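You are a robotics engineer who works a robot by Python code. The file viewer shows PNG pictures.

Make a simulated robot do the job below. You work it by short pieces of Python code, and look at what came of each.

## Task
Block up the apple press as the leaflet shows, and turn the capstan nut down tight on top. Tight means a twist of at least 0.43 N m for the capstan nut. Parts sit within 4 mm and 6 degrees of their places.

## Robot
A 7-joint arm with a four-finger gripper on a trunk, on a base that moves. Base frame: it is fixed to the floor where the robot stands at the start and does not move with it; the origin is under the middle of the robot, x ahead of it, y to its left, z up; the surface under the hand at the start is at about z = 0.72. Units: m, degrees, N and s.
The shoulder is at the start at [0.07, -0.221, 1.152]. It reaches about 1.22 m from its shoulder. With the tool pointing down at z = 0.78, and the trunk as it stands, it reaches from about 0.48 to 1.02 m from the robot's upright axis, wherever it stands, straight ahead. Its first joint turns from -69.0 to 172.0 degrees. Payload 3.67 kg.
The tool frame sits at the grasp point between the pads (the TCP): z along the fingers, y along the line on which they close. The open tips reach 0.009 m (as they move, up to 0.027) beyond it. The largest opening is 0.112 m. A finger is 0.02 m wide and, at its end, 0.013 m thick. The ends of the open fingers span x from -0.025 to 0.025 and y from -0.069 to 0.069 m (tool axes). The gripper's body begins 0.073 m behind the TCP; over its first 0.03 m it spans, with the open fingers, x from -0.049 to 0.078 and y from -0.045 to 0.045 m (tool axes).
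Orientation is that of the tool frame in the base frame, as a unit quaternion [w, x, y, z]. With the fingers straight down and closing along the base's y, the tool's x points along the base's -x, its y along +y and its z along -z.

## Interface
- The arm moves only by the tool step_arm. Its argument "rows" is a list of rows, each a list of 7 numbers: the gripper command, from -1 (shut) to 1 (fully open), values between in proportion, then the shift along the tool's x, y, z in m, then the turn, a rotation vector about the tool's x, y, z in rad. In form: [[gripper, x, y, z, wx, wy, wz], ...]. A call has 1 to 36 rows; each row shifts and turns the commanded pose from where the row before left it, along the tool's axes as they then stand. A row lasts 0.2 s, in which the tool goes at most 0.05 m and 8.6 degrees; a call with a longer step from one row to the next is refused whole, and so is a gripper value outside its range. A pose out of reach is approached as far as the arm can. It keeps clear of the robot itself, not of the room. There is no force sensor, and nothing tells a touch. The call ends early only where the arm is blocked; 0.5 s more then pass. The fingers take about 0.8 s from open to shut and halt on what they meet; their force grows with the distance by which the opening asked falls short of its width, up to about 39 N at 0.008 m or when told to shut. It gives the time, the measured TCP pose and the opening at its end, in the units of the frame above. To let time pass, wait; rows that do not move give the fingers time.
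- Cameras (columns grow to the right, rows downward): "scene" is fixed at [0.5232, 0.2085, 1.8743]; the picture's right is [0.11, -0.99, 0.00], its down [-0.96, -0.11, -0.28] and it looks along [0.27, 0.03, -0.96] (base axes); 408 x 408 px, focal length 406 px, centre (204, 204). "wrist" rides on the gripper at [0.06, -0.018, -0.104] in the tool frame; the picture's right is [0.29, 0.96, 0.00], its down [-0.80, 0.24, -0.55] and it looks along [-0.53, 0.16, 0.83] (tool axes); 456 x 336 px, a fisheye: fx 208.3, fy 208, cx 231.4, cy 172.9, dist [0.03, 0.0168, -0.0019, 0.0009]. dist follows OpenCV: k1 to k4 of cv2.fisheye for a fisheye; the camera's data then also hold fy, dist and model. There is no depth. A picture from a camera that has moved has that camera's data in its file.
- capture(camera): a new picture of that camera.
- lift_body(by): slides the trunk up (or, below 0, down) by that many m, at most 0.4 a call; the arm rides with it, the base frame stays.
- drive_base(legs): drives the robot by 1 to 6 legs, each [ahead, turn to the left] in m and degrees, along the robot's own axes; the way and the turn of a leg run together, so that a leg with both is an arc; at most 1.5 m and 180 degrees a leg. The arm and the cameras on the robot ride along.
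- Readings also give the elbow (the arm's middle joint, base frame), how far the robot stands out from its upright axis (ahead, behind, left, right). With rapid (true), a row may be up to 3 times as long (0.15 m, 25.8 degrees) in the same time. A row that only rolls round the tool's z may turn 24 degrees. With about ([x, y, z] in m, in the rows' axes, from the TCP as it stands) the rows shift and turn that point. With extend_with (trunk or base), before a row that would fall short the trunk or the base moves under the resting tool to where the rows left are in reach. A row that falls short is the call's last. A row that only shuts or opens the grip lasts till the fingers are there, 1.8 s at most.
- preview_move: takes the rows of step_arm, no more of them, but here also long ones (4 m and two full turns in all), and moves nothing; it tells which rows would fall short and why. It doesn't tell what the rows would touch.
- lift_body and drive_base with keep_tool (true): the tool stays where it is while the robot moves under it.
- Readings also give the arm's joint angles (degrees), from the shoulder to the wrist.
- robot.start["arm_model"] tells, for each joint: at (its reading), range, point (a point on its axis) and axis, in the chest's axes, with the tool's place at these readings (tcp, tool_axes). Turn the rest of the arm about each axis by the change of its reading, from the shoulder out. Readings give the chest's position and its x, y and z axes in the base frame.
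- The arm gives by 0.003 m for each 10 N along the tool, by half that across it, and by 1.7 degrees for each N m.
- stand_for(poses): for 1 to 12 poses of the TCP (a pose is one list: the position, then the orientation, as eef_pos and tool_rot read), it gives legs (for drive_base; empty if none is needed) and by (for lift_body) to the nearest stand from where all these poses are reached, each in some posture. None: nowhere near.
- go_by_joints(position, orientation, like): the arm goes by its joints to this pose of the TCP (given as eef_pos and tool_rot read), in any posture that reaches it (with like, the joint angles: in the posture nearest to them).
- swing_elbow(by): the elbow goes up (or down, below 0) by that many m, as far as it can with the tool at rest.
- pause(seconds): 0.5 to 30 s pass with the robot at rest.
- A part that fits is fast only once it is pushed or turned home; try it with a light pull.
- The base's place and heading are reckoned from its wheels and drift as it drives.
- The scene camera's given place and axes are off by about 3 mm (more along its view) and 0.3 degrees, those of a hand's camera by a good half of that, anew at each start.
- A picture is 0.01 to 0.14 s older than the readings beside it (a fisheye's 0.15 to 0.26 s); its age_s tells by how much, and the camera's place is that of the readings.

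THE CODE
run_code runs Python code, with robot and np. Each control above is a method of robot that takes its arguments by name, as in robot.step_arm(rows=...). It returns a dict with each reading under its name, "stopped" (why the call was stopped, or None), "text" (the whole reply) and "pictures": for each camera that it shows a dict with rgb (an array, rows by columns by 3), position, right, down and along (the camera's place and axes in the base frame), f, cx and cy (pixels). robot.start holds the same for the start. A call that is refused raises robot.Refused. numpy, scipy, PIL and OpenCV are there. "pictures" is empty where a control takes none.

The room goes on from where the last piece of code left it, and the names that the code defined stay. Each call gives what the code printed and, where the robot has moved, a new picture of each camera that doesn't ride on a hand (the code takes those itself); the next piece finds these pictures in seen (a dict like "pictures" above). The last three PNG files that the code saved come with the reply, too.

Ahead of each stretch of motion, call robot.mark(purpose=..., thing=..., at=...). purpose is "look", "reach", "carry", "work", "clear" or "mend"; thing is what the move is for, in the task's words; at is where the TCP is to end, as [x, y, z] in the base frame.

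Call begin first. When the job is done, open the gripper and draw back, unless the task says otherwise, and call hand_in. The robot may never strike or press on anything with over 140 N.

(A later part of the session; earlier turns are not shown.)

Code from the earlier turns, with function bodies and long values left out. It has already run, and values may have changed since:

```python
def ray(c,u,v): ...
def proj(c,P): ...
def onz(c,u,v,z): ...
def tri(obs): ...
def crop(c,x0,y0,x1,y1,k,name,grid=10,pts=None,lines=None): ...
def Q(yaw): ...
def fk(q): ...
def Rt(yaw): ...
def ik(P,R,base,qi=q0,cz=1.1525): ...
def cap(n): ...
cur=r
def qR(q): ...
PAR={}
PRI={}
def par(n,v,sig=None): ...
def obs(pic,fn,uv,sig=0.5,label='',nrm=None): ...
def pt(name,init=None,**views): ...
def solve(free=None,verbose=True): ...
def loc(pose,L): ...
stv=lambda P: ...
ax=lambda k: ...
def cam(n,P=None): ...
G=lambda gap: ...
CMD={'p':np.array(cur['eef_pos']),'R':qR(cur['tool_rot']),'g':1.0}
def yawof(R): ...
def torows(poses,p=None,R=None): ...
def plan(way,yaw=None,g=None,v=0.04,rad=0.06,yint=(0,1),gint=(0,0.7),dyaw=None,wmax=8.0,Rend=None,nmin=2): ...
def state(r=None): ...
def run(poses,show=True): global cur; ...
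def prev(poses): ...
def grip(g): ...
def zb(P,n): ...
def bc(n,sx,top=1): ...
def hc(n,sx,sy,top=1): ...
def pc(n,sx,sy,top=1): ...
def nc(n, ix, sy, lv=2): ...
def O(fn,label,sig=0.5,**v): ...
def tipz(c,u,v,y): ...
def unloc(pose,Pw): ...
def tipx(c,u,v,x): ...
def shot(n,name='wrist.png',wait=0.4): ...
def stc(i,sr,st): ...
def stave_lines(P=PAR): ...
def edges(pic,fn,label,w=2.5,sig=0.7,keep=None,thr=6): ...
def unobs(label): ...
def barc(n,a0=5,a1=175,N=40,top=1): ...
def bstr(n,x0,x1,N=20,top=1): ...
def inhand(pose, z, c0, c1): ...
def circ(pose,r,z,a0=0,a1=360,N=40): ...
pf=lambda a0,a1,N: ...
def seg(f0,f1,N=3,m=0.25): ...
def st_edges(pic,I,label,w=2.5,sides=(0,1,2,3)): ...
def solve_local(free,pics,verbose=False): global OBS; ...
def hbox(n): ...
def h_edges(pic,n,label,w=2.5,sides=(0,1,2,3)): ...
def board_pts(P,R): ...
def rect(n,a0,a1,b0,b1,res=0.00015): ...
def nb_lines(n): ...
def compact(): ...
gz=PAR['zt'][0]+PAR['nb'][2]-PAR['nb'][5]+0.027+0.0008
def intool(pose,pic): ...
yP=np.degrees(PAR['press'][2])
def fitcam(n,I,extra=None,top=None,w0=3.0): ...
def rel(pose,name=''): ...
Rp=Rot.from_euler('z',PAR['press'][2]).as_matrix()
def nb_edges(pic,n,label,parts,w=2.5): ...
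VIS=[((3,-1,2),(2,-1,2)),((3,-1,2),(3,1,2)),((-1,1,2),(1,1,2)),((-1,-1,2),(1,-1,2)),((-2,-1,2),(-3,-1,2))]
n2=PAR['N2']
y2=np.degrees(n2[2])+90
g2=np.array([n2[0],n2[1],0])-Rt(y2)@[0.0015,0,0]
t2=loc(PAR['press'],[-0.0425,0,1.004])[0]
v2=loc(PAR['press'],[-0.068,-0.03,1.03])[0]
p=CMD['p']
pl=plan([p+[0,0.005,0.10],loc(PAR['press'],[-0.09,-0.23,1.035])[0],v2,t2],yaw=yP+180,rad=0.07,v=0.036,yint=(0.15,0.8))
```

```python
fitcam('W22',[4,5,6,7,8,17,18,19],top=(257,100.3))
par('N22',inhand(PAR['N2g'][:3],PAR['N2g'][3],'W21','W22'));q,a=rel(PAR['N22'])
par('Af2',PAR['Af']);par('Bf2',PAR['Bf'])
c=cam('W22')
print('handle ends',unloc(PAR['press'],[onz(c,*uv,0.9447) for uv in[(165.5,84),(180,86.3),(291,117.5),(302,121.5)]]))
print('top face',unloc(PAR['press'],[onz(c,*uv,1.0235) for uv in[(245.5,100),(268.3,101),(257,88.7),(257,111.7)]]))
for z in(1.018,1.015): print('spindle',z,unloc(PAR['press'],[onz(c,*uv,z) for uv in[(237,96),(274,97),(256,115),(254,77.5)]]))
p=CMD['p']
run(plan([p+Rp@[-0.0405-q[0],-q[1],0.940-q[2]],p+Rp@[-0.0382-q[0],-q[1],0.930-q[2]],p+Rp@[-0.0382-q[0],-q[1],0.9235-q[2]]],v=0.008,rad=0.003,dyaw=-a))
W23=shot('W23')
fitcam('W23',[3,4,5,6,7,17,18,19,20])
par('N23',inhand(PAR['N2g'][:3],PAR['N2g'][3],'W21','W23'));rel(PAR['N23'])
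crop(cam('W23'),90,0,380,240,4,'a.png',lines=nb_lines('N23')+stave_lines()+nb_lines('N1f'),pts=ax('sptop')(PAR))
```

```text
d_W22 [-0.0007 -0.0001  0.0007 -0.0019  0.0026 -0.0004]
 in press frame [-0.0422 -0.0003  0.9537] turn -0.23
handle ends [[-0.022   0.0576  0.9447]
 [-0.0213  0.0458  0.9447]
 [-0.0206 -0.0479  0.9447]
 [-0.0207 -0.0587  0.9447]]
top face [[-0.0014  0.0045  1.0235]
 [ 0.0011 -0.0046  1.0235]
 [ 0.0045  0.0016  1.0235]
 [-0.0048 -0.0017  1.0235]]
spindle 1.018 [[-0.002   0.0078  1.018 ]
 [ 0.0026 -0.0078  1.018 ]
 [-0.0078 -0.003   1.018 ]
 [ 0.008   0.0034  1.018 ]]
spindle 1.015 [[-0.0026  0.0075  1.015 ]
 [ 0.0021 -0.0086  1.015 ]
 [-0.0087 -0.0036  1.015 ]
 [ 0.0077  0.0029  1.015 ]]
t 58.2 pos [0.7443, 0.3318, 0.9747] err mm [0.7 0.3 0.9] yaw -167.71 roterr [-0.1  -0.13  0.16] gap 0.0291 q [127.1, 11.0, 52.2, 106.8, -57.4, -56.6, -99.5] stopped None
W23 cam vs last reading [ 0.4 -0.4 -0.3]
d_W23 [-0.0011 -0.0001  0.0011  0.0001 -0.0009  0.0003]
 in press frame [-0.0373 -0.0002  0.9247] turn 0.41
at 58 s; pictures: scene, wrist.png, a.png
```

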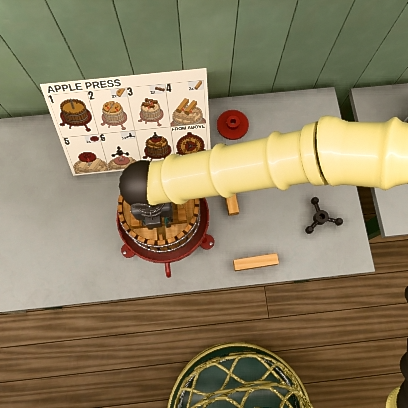

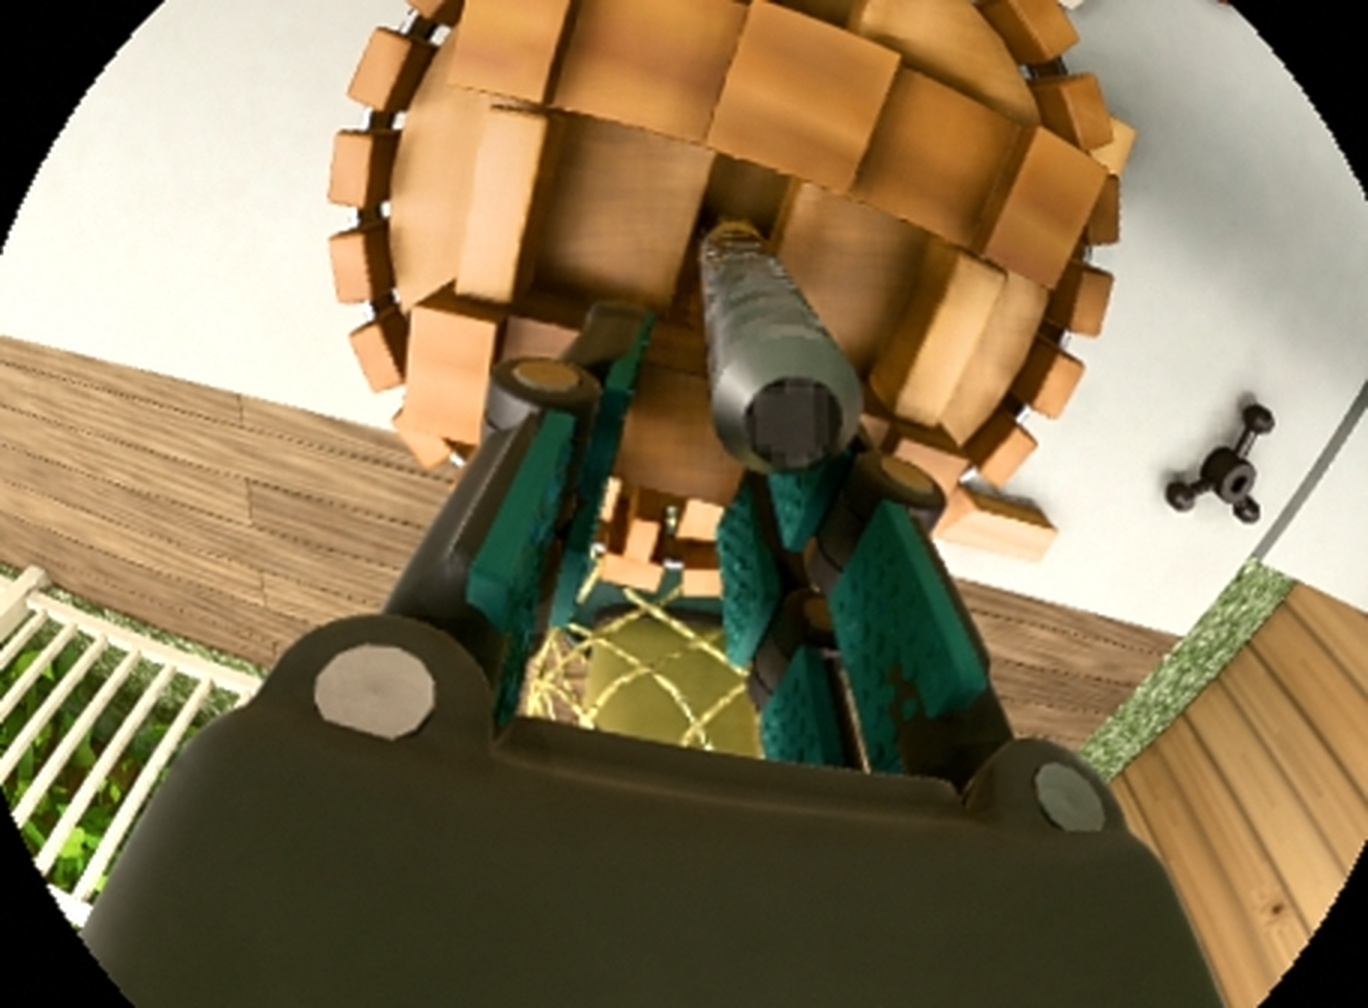

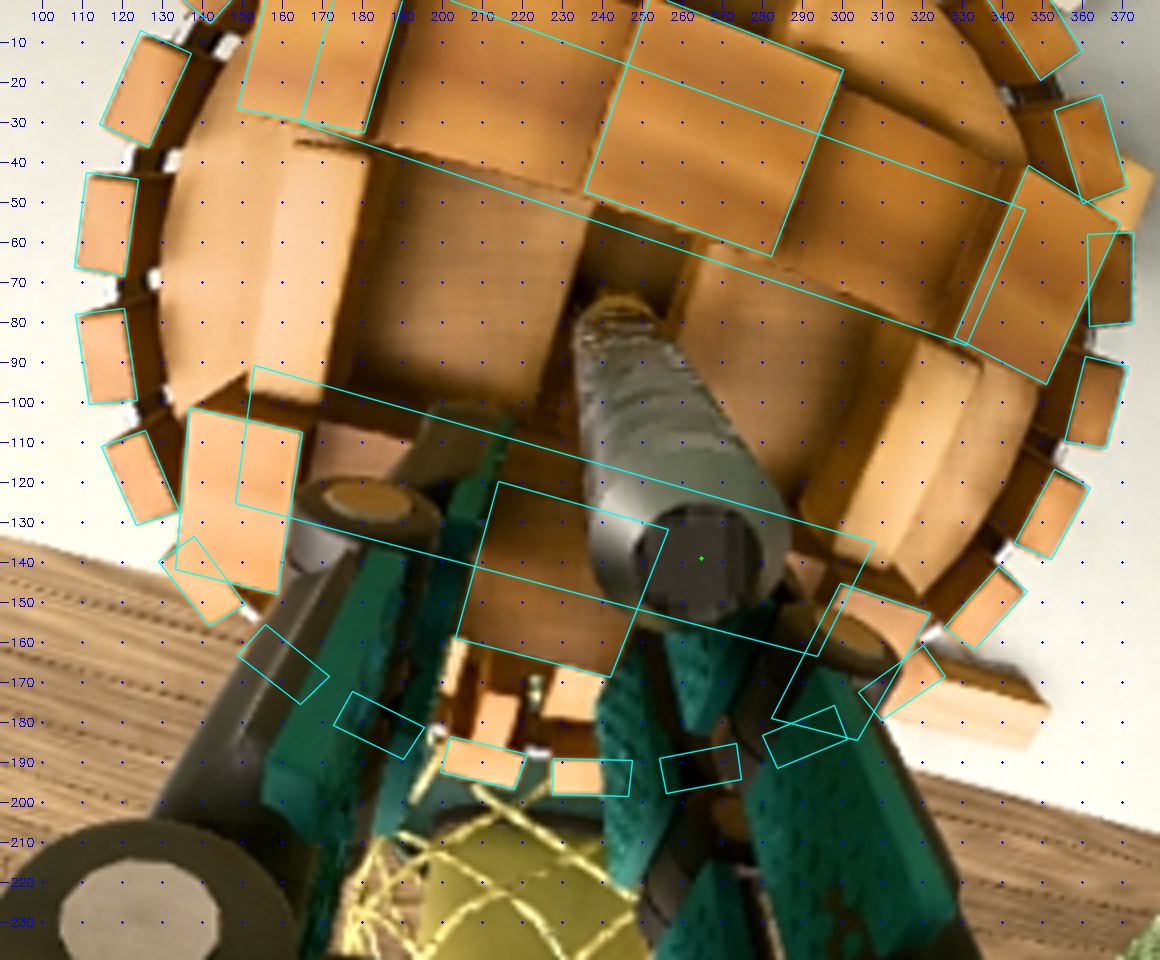

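```python
robot.mark(purpose='clear',thing='second notched block',at=[0.74,0.331,1.05])
grip(G(0.044))
W24=shot('W24','a.png')
fitcam('W24',[3,4,5,6,7,17,18,19,20],top=None)
par('N2f',[*PAR['N23'][:3],0.9245]);PRI['N2f']=(PAR['N2f'].copy(),np.array([.003,.003,.03,.0005]))
for it in range(2):
    unobs('e24');print(nb_edges('W24','N2f','e24',[VIS[i] for i in(0,1,2,4)]));solve_local(['N2f'],['W24'])
rel(PAR['N2f'],'N2 final')
for it in range(2):
    unobs('f24');nb_edges('W24','N1f','f24',[((1,-1,2),(-1,-1,2)),((1,1,2),(-1,1,2)),((1,-1,2),(1,1,2)),((-1,-1,2),(-1,1,2)),((2,-1,2),(2,1,2)),((-3,-1,2),(-3,1,2)),((3,1,2),(2,1,2)),((-3,1,2),(-2,1,2))],w=2);solve_local(['N1f'],['W24','W19'])
rel(PAR['N1f'],'N1 final')
gP=loc(PAR['P2'],[-0.041,0,0.82])[0];yg=np.degrees(PAR['P2'][2])+180
robot.mark(purpose='reach',thing='plain block',at=[float(gP[0]),float(gP[1]),0.76])
p=CMD['p']
pl=plan([p+Rp@[-0.008,0,0.085],[0.81,0.17,1.04],gP+[0,-0.005,0.12],gP],yaw=yg,rad=0.05,g=G(0.048),gint=(0.3,0.8))
for P,R,g in pl: print(unloc(PAR['press'],P)[0])
prev(pl)
```

```text
t 58.7 pos [0.744, 0.3305, 0.9741] err mm [ 0.4 -1.   0.3] yaw -167.71 roterr [-0.1  -0.13  0.16] gap 0.0446 q [127.1, 11.1, 52.1, 106.8, -57.4, -56.5, -99.5] stopped None
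W24 cam vs last reading [-0.1  1.8  0.4]
d_W24 [ 0.0002 -0.0013 -0.0001  0.0022 -0.0016  0.0029]
[4, 4, 4, 4]
[4, 4, 4, 4]
N2 final in press frame [-0.037  -0.      0.9245] turn 0.56
N1 final in press frame [0.0371 0.0006 0.9243] turn -0.38
[-0.0399  0.0003  0.9888]
[-0.0426 -0.0002  1.0188]
[-0.0415 -0.0186  1.0496]
[-0.0338 -0.0548  1.0527]
[-0.0253 -0.0913  1.0487]
[-0.0168 -0.1278  1.0446]
[-0.0065 -0.1611  1.0313]
[ 0.0054 -0.1827  1.0033]
[ 0.0165 -0.1937  0.9691]
[ 0.024  -0.2002  0.9328]
[ 0.0271 -0.2018  0.8953]
[ 0.0275 -0.2003  0.8577]
[ 0.0277 -0.1993  0.8326]
[ 0.0278 -0.1988  0.82  ]
14 rows; every row is in reach
at 59 s; pictures: scene, a.png
```

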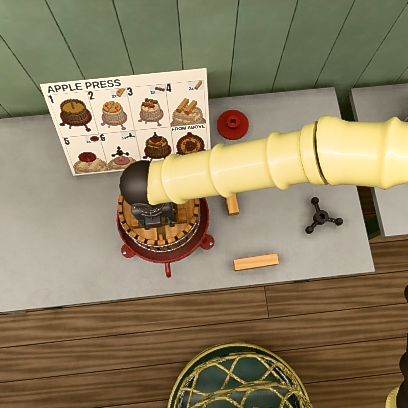

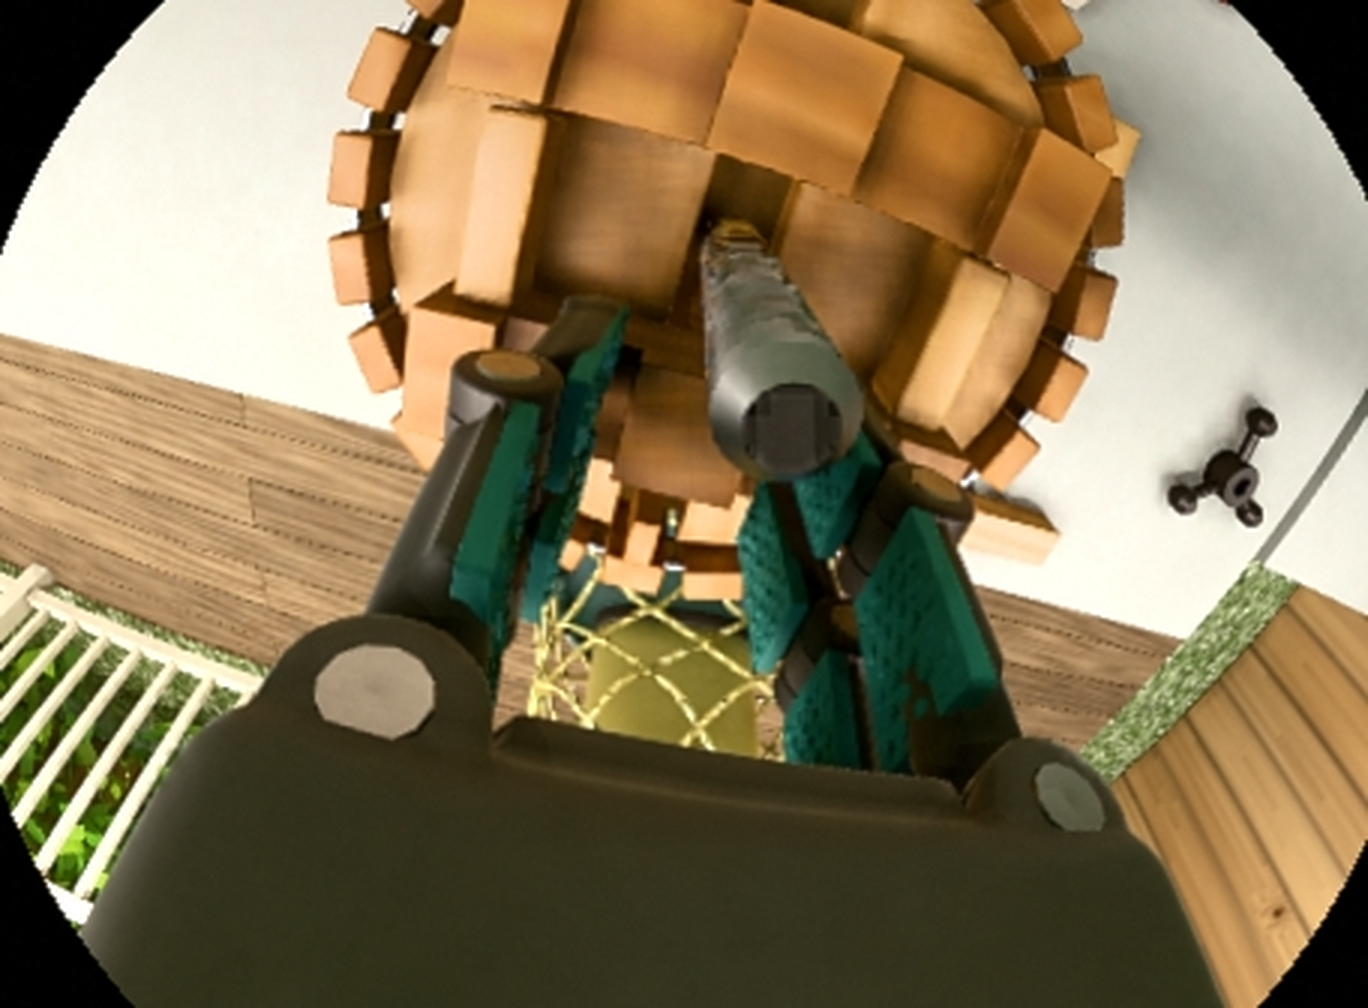

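```python
run(pl)
W25=shot('W25')
def pb_lines(n): return [np.vstack([pc(n,a,b,t)(PAR) for a,b in[(-1,-1),(-1,1),(1,1),(1,-1),(-1,-1)]]) for t in(1,0)]
def pb_edges(pic,n,label,rng=((-0.25,0.95),(-0.25,0.95)),w=3,ends=(1,)):
    out=[]
    for sy,(a,b) in zip((-1,1),rng): out.append(edges(pic,seg(pc(n,a,sy),pc(n,b,sy),10,0),label,w=w,thr=4))
    for e in ends: out.append(edges(pic,seg(pc(n,e,-1),pc(n,e,1),4),label,w=w,thr=4))
    return out
crop(cam('W25'),170,0,330,180,6,'a.png',lines=pb_lines('P2'))
```

```text
t 62.0 pos [0.8495, 0.1499, 0.8209] err mm [-0.  -0.4  0.9] yaw -164.48 roterr [-0.28 -0.5   0.09] gap 0.0485 q [118.3, 26.8, 39.3, 110.3, -74.6, -49.0, -109.5] stopped None
W25 cam vs last reading [ 0.9  1.5 -0.3]
at 62 s; pictures: scene, wrist.png, a.png
```

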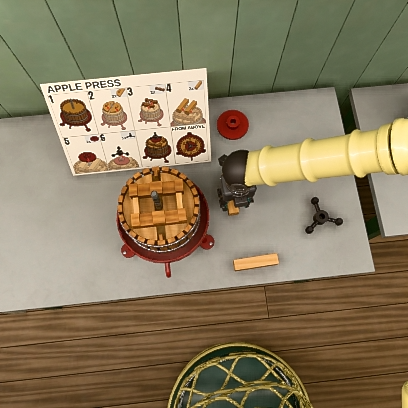

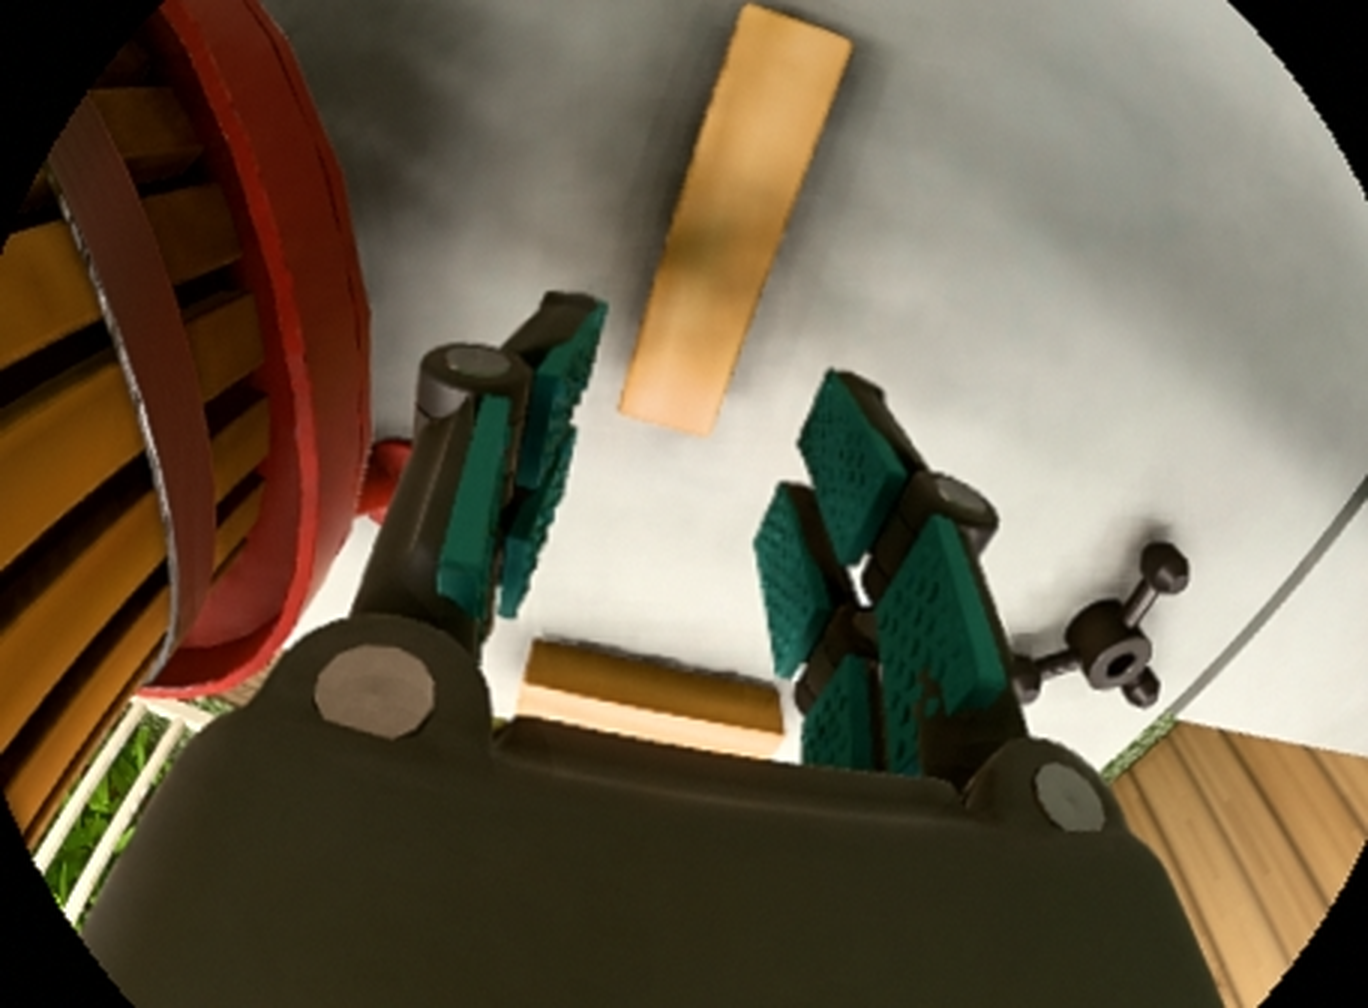

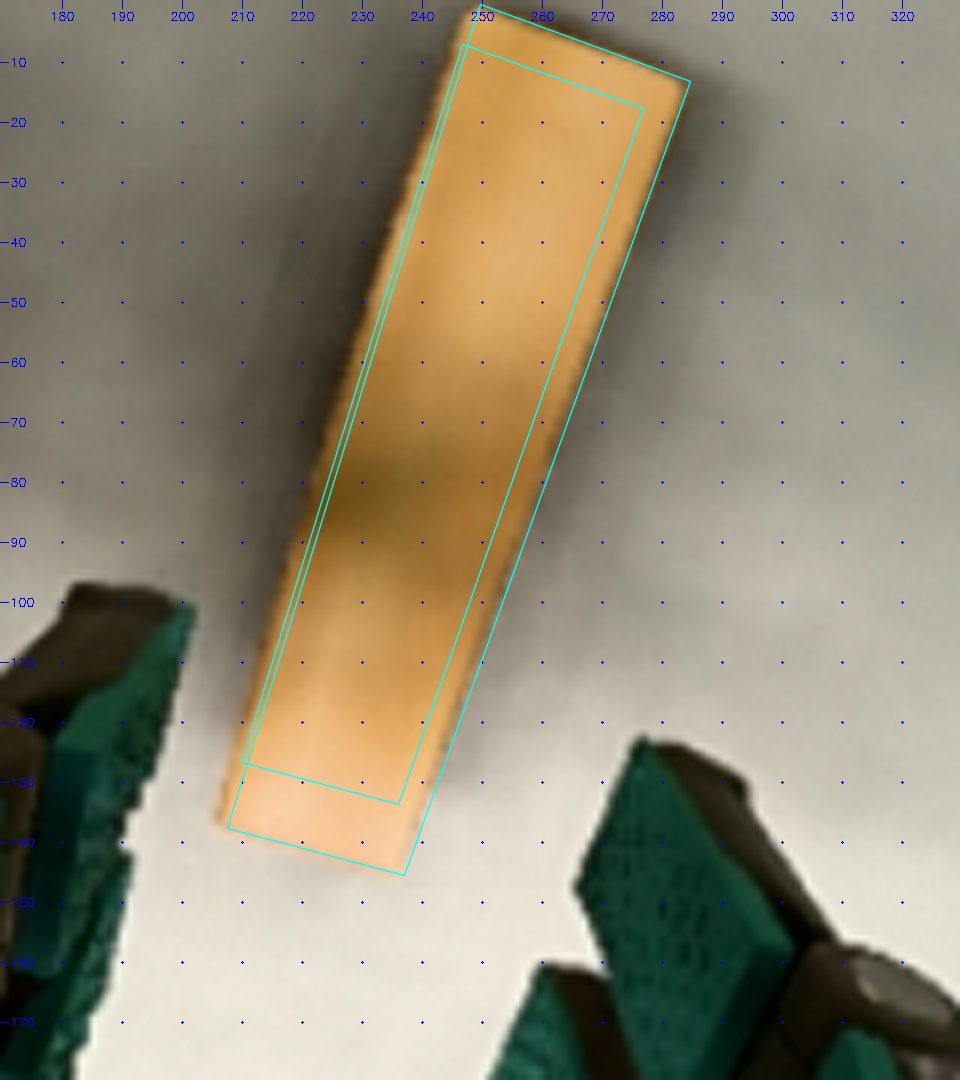

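```python
for it in range(2):
    unobs('e25');pb_edges('W25','P2','e25',((-.95,.9),(-.95,.9)),ends=(-1,));solve_local(['P2'],['W25'])
print(PAR['P2'])
gzp=PAR['zt'][0]+PAR['pb'][2]-0.016+0.027
gP=loc(PAR['P2'],[-0.041,0,gzp])[0]
run(plan([gP+[0,0,0.03],gP],yaw=np.degrees(PAR['P2'][2])+180,v=0.022,g=G(0.044)))
grip(-1)
W26=shot('W26','a.png')
def fit_held_pb(pic,src,name):
    par(name,[*PAR[src][:3],PAR['zt'][0]]);PRI[name]=(PAR[name].copy(),np.array([.005,.005,.05,.0007]))
    for it in range(3):
        unobs('e'+pic);n=pb_edges(pic,name,'e'+pic,((-0.15,0.8),(-0.15,0.8)),w=4-it,ends=(-1,));solve_local([name],[pic])
    print(n,PAR[name],intool(PAR[name],pic))
fit_held_pb('W26','P2','P2g')
assert 0.024<cur['finger_gap']<0.033
yn=(PAR['nb'][3]+PAR['nb'][4])/2
t3=loc(PAR['press'],[-0.042,-yn,1.006])[0]
robot.mark(purpose='carry',thing='plain block',at=[float(t3[0]),float(t3[1]),0.987])
p=CMD['p']
pl=plan([p+[0,0,0.12],loc(PAR['press'],[-0.01,-0.18,1.035])[0],t3+Rp@[-0.002,-0.008,0.028],t3],yaw=yP+180,rad=0.05,v=0.036,yint=(0.15,0.8))
for P,R,g in pl: print(unloc(PAR['press'],P)[0])
prev(pl)
crop(cam('W26'),170,0,330,200,5,'b.png',lines=pb_lines('P2g'))
```

```text
[0.8879 0.162  0.2683]
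t 63.2 pos [0.8501, 0.1502, 0.7605] err mm [ 1.8 -0.9  0.9] yaw -164.48 roterr [-0.28 -0.5   0.14] gap 0.0442 q [113.5, 24.7, 37.2, 108.4, -78.7, -44.9, -107.0] stopped None
t 63.9 pos [0.8504, 0.15, 0.7602] err mm [ 2.1 -1.1  0.6] yaw -164.48 roterr [-0.18 -0.37  0.14] gap 0.0298 q [113.5, 24.7, 37.2, 108.4, -78.7, -44.9, -107.1] stopped None
W26 cam vs last reading [-1.   1.8 -0.1]
[10, 9, 4] [0.8903 0.1638 0.2669 0.7259] (array([ 0.0425, -0.0008,  0.0344]), np.float64(179.77790361305236))
[ 0.0268 -0.1978  0.7737]
[ 0.0268 -0.1978  0.8019]
[ 0.0267 -0.1977  0.8372]
[ 0.0246 -0.1967  0.8724]
[ 0.0197 -0.1943  0.9072]
[ 0.0121 -0.1907  0.9415]
[ 0.0041 -0.1868  0.9756]
[-0.0046 -0.1795  1.0088]
[-0.0151 -0.1553  1.0309]
[-0.024  -0.1216  1.0346]
[-0.0322 -0.0873  1.0343]
[-0.0397 -0.0533  1.0297]
[-0.0424 -0.0344  1.0168]
[-0.042  -0.0298  1.006 ]
14 rows; every row is in reach
at 64 s; pictures: scene, a.png, b.png
```

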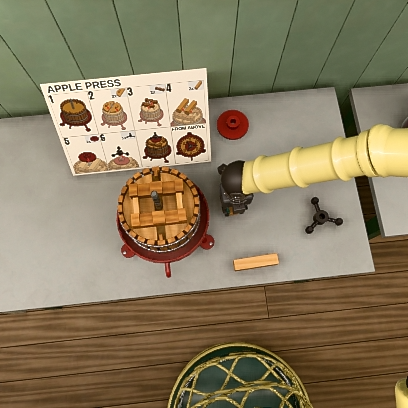

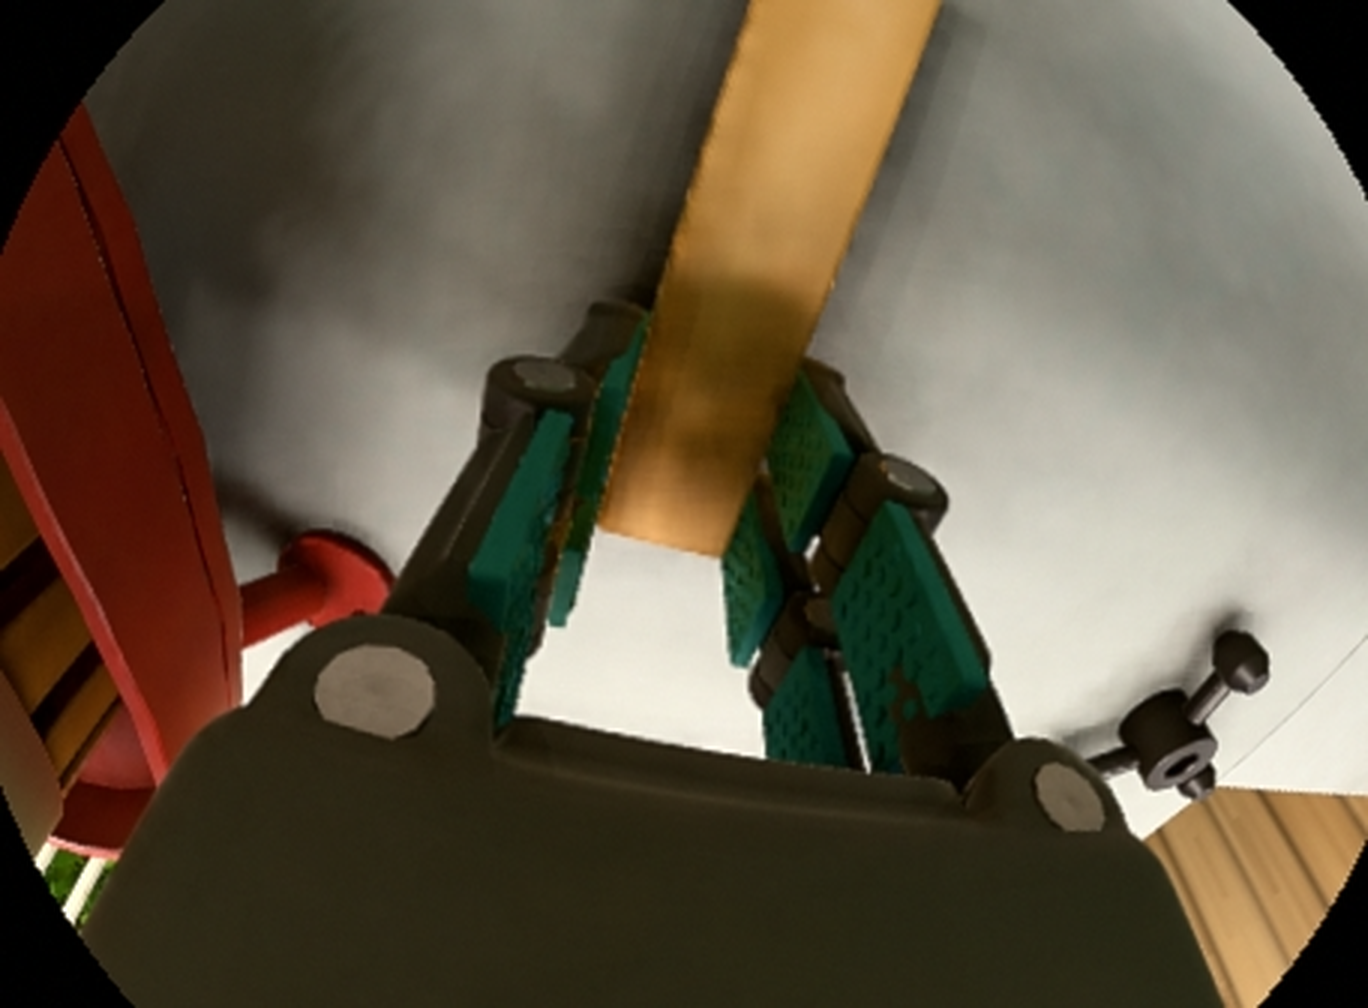

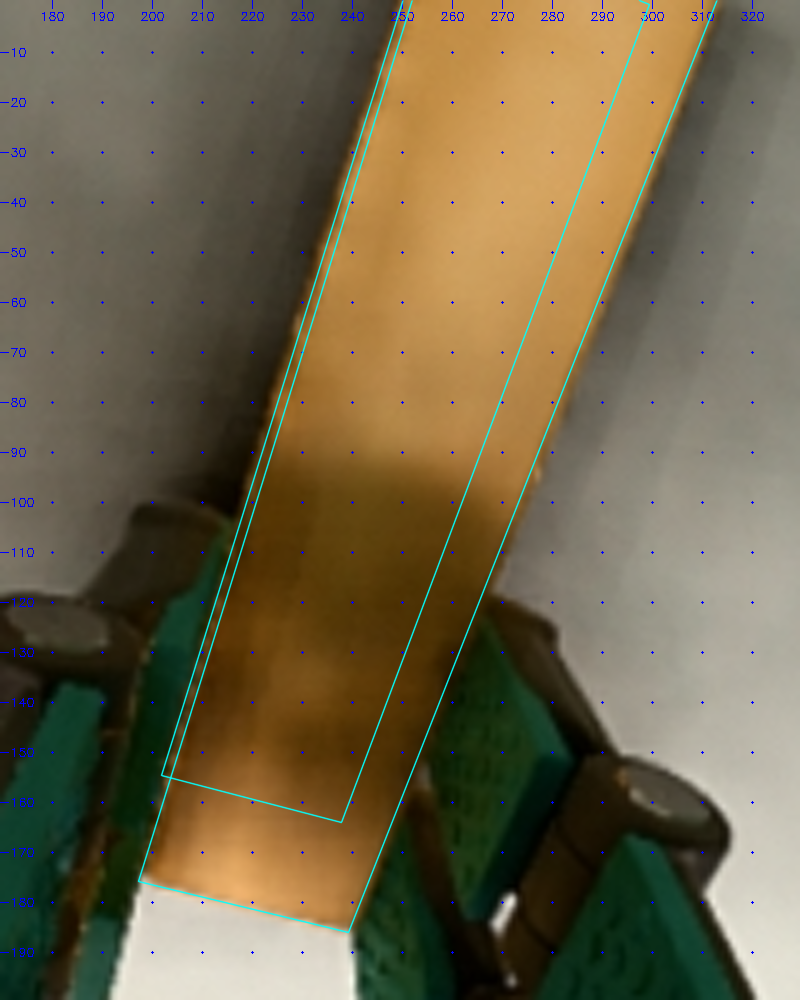

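```python
crop(cam('W20'),0,45,100,110,10,'a.png',lines=pb_lines('P1'))
crop(cam('W21'),0,50,70,120,10,'b.png',lines=pb_lines('P1'))
crop(cam('W25'),160,200,275,262,10,'c.png',lines=pb_lines('P1'))
```

```text
at 64 s; pictures: a.png, b.png, c.png
```

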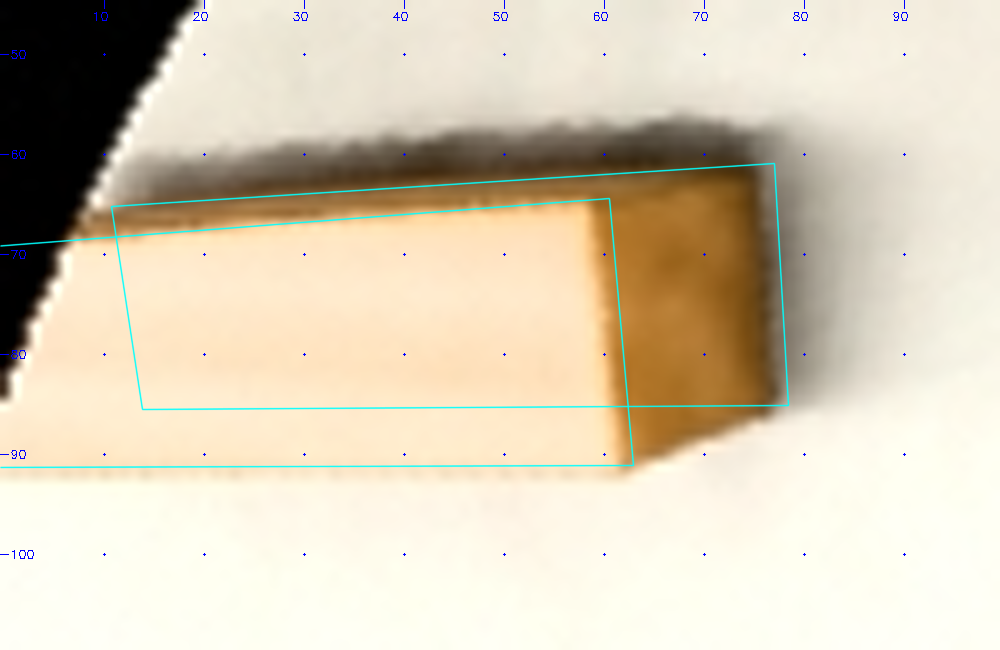

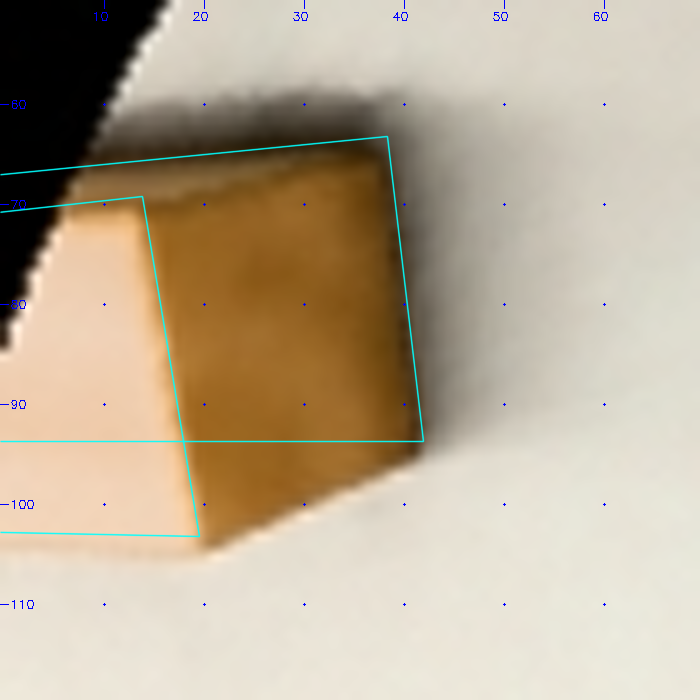

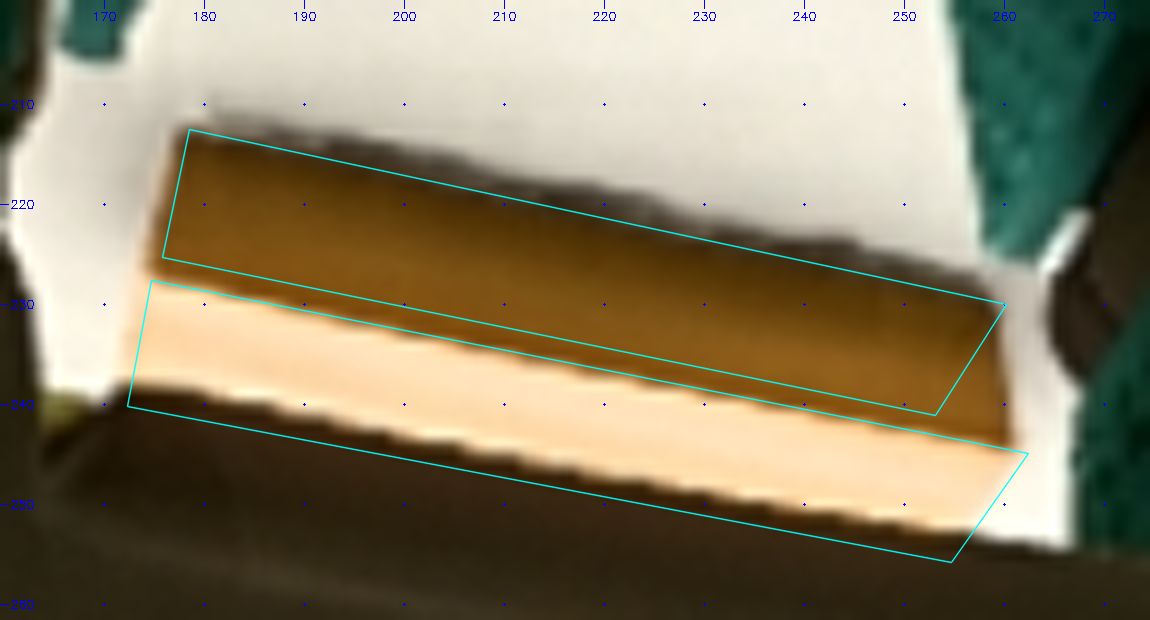

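```python
PRI['P2g']=(np.array([*PAR['P2'][:3],PAR['zt'][0]]),np.array([.005,.005,.05,.0001]));PRI['pb']=(PAR['pb'].copy(),np.array([1e-5,.002,1e-5]))
solve_local(['P2g','pb'],['W26']);print(PAR['pb'],PAR['P2g'],intool(PAR['P2g'],'W26'))
t3=loc(PAR['press'],[-0.041,-yn,1.002])[0]
pl=plan([p+[0,0,0.12],loc(PAR['press'],[-0.01,-0.18,1.035])[0],t3+Rp@[-0.002,-0.004,0.032],t3],yaw=yP+180,rad=0.04,v=0.034,yint=(0.15,0.8))
for P,R,g in pl[-5:]: print(unloc(PAR['press'],P)[0])
run(pl)
W27=shot('W27')
crop(cam('W27'),90,0,380,230,4,'a.png',lines=stave_lines()+nb_lines('N1f')[:3]+nb_lines('N2f')[:3],pts=ax('sptop')(PAR))
```

```text
[0.0615 0.0152 0.0282] [0.8867 0.162  0.2689 0.7204] (array([ 0.0385, -0.    ,  0.0399]), np.float64(179.88908245861174))
[-0.0257 -0.1105  1.0345]
[-0.033  -0.078   1.0343]
[-0.0397 -0.0463  1.0289]
[-0.0415 -0.0321  1.0128]
[-0.041  -0.0298  1.002 ]
t 67.3 pos [0.7485, 0.3004, 1.0022] err mm [ 1.1 -1.1  0.2] yaw -168.41 roterr [-0.22 -0.14 -0.3 ] gap 0.0298 q [129.6, 14.8, 52.3, 109.5, -56.9, -58.3, -100.2] stopped None
W27 cam vs last reading [-2.5  0.6  0.5]
at 67 s; pictures: scene, wrist.png, a.png
```

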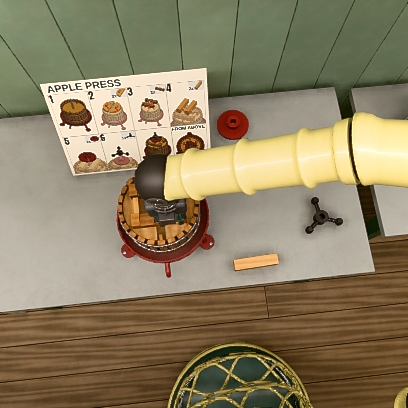

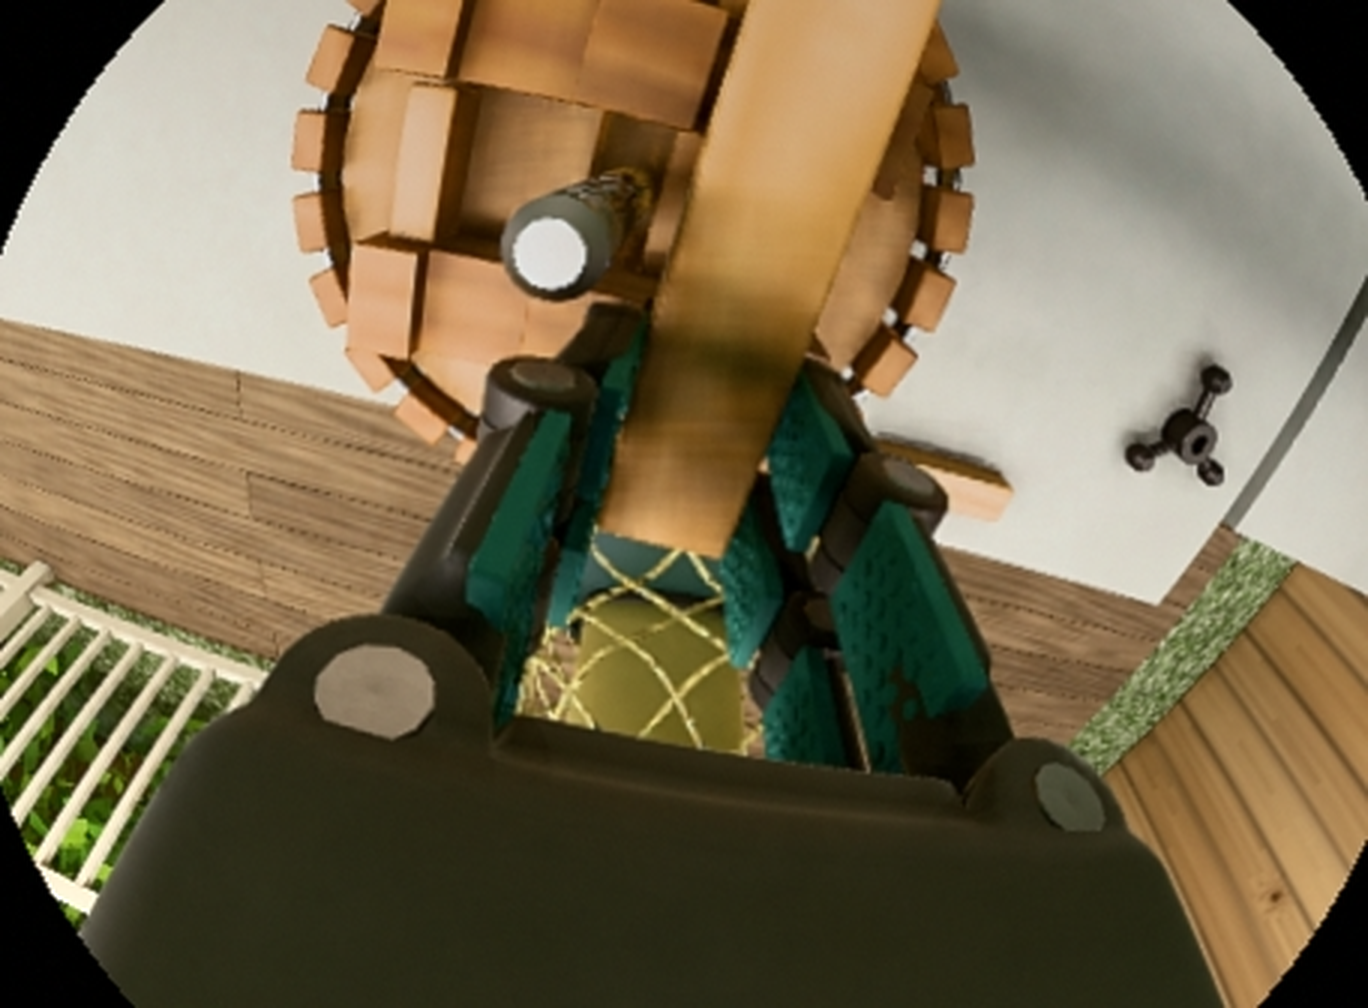

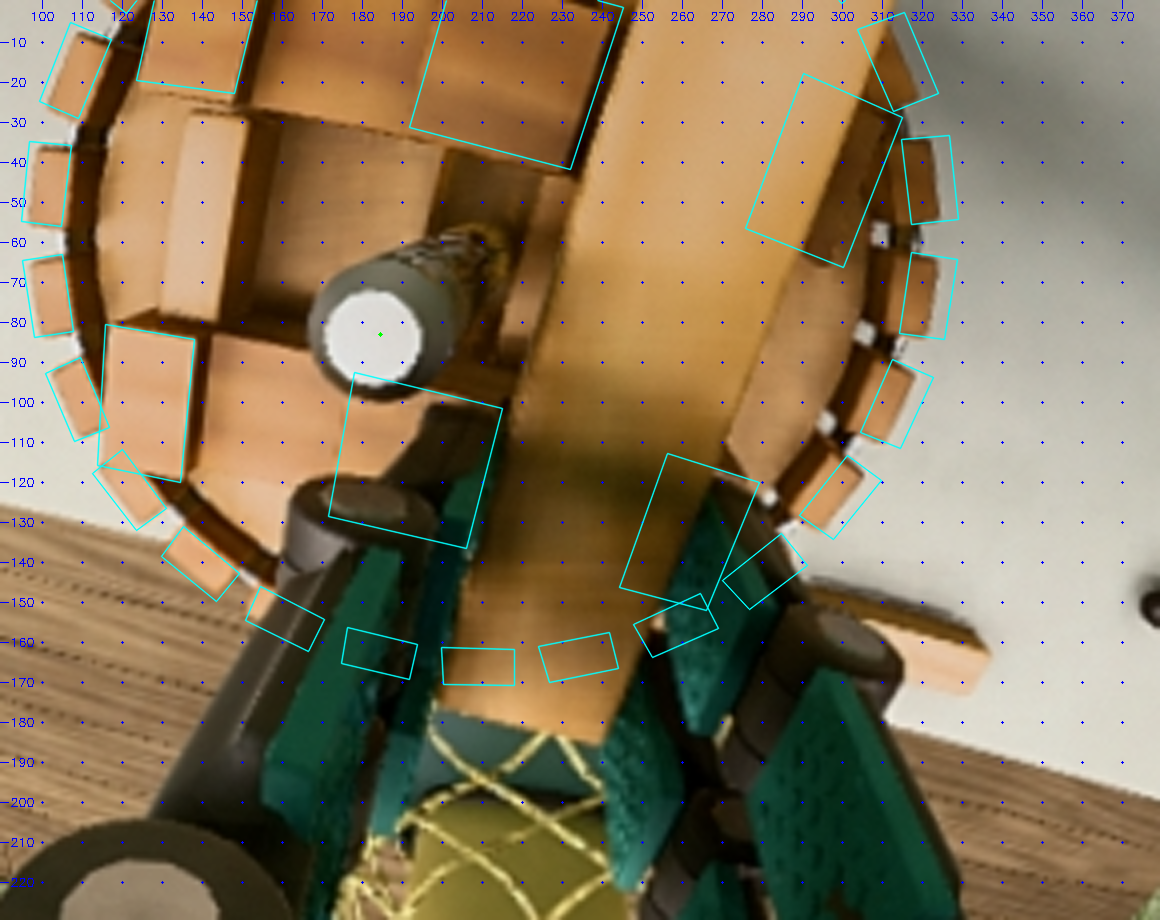

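```python
def ex27(n,l):
    nb_edges(n,'N1f',l,[((-1,-1,2),(-1,1,2)),((1,1,2),(-1,1,2)),((2,-1,2),(2,1,2)),((3,1,2),(2,1,2))],w=2.5)
    nb_edges(n,'N2f',l,[((3,-1,2),(2,-1,2)),((2,-1,2),(2,1,2))],w=2.5)
fitcam('W27',[4,5,6,7,17,18,19,20,22],top=(182.7,84),extra=ex27)
par('P27',inhand(PAR['P2g'][:3],PAR['P2g'][3],'W26','W27'));q,a=rel(PAR['P27'])
def notch_off(pose,side):
    out=[]
    for n in('N1f','N2f'):
        cN=loc(PAR[n],[side*yn,0,0]);u=unloc(pose,cN)[0];out.append(u[:2])
    return np.array(out)
print('notch centres in block frame (mm)',notch_off(PAR['P27'],-1)*1000)
crop(cam('W27'),90,0,340,200,5,'a.png',lines=stave_lines()+nb_lines('N1f')[:3]+nb_lines('N2f')[:3]+pb_lines('P27'),pts=ax('sptop')(PAR))
```

```text
d_W27 [ 0.0016 -0.0011  0.0046 -0.0007  0.0021  0.001 ]
 in press frame [-0.0024 -0.0315  0.9672] turn -0.33
notch centres in block frame (mm) [[ 39.3146   2.4669]
 [-34.3003   1.4757]]
at 67 s; pictures: a.png
```

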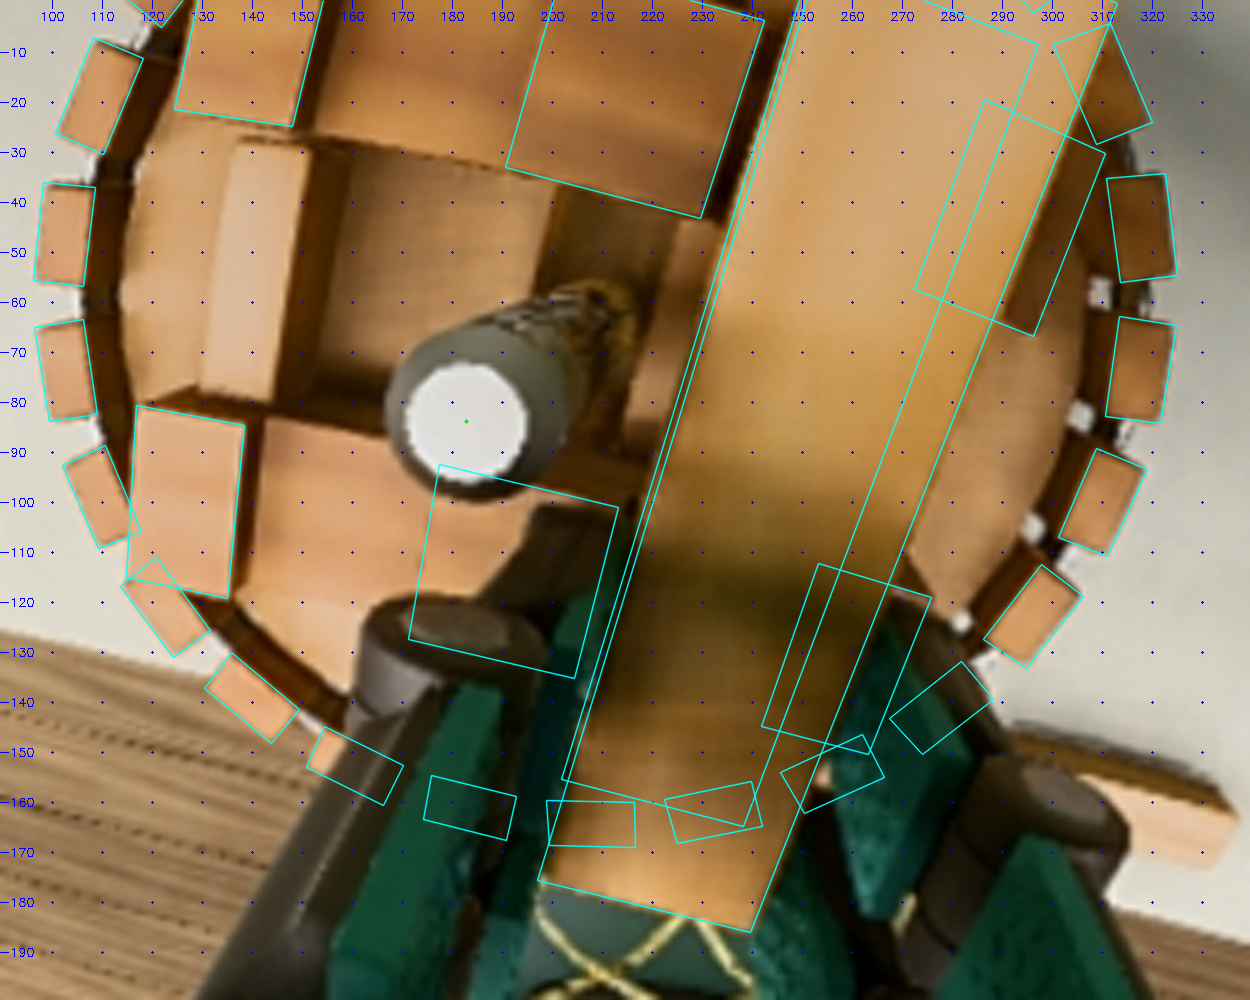

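```python
cur=robot.pause(seconds=0.5);state()
W28=shot('W28',wait=0)
print(np.abs(W28['rgb'].astype(float)-W27['rgb']).mean())
crop(cam('W28'),150,50,220,120,10,'b.png')
PRI['d_W28']=(np.zeros(6),np.array([.0015]*3+[.003]*3))
fitcam('W28',[4,5,6,7,17,18,19,20,22],extra=ex27,w0=3.5)
par('P28',inhand(PAR['P2g'][:3],PAR['P2g'][3],'W26','W28'));q,a=rel(PAR['P28'])
print('notch centres in block frame (mm)',notch_off(PAR['P28'],-1)*1000)
crop(cam('W28'),90,0,340,200,5,'a.png',lines=stave_lines()+nb_lines('N1f')[:3]+nb_lines('N2f')[:3]+pb_lines('P28'),pts=ax('sptop')(PAR))
```

```text
t 67.8 pos [0.7485, 0.3001, 1.0025] err mm [ 1.1 -1.4  0.5] yaw -168.29 roterr [-0.09 -0.24 -0.19] gap 0.0298 q [129.6, 14.8, 52.3, 109.5, -56.9, -58.3, -100.2] stopped None
W28 cam vs last reading [-2.4  0.7  0.4]
13.377528021442496
d_W28 [ 0.0014 -0.0002 -0.     -0.0006 -0.0004  0.0003]
 in press frame [-0.0024 -0.0308  0.9632] turn -0.35
notch centres in block frame (mm) [[ 39.3064   1.7837]
 [-34.3081   0.764 ]]
at 68 s; pictures: scene, wrist.png, b.png, a.png
```

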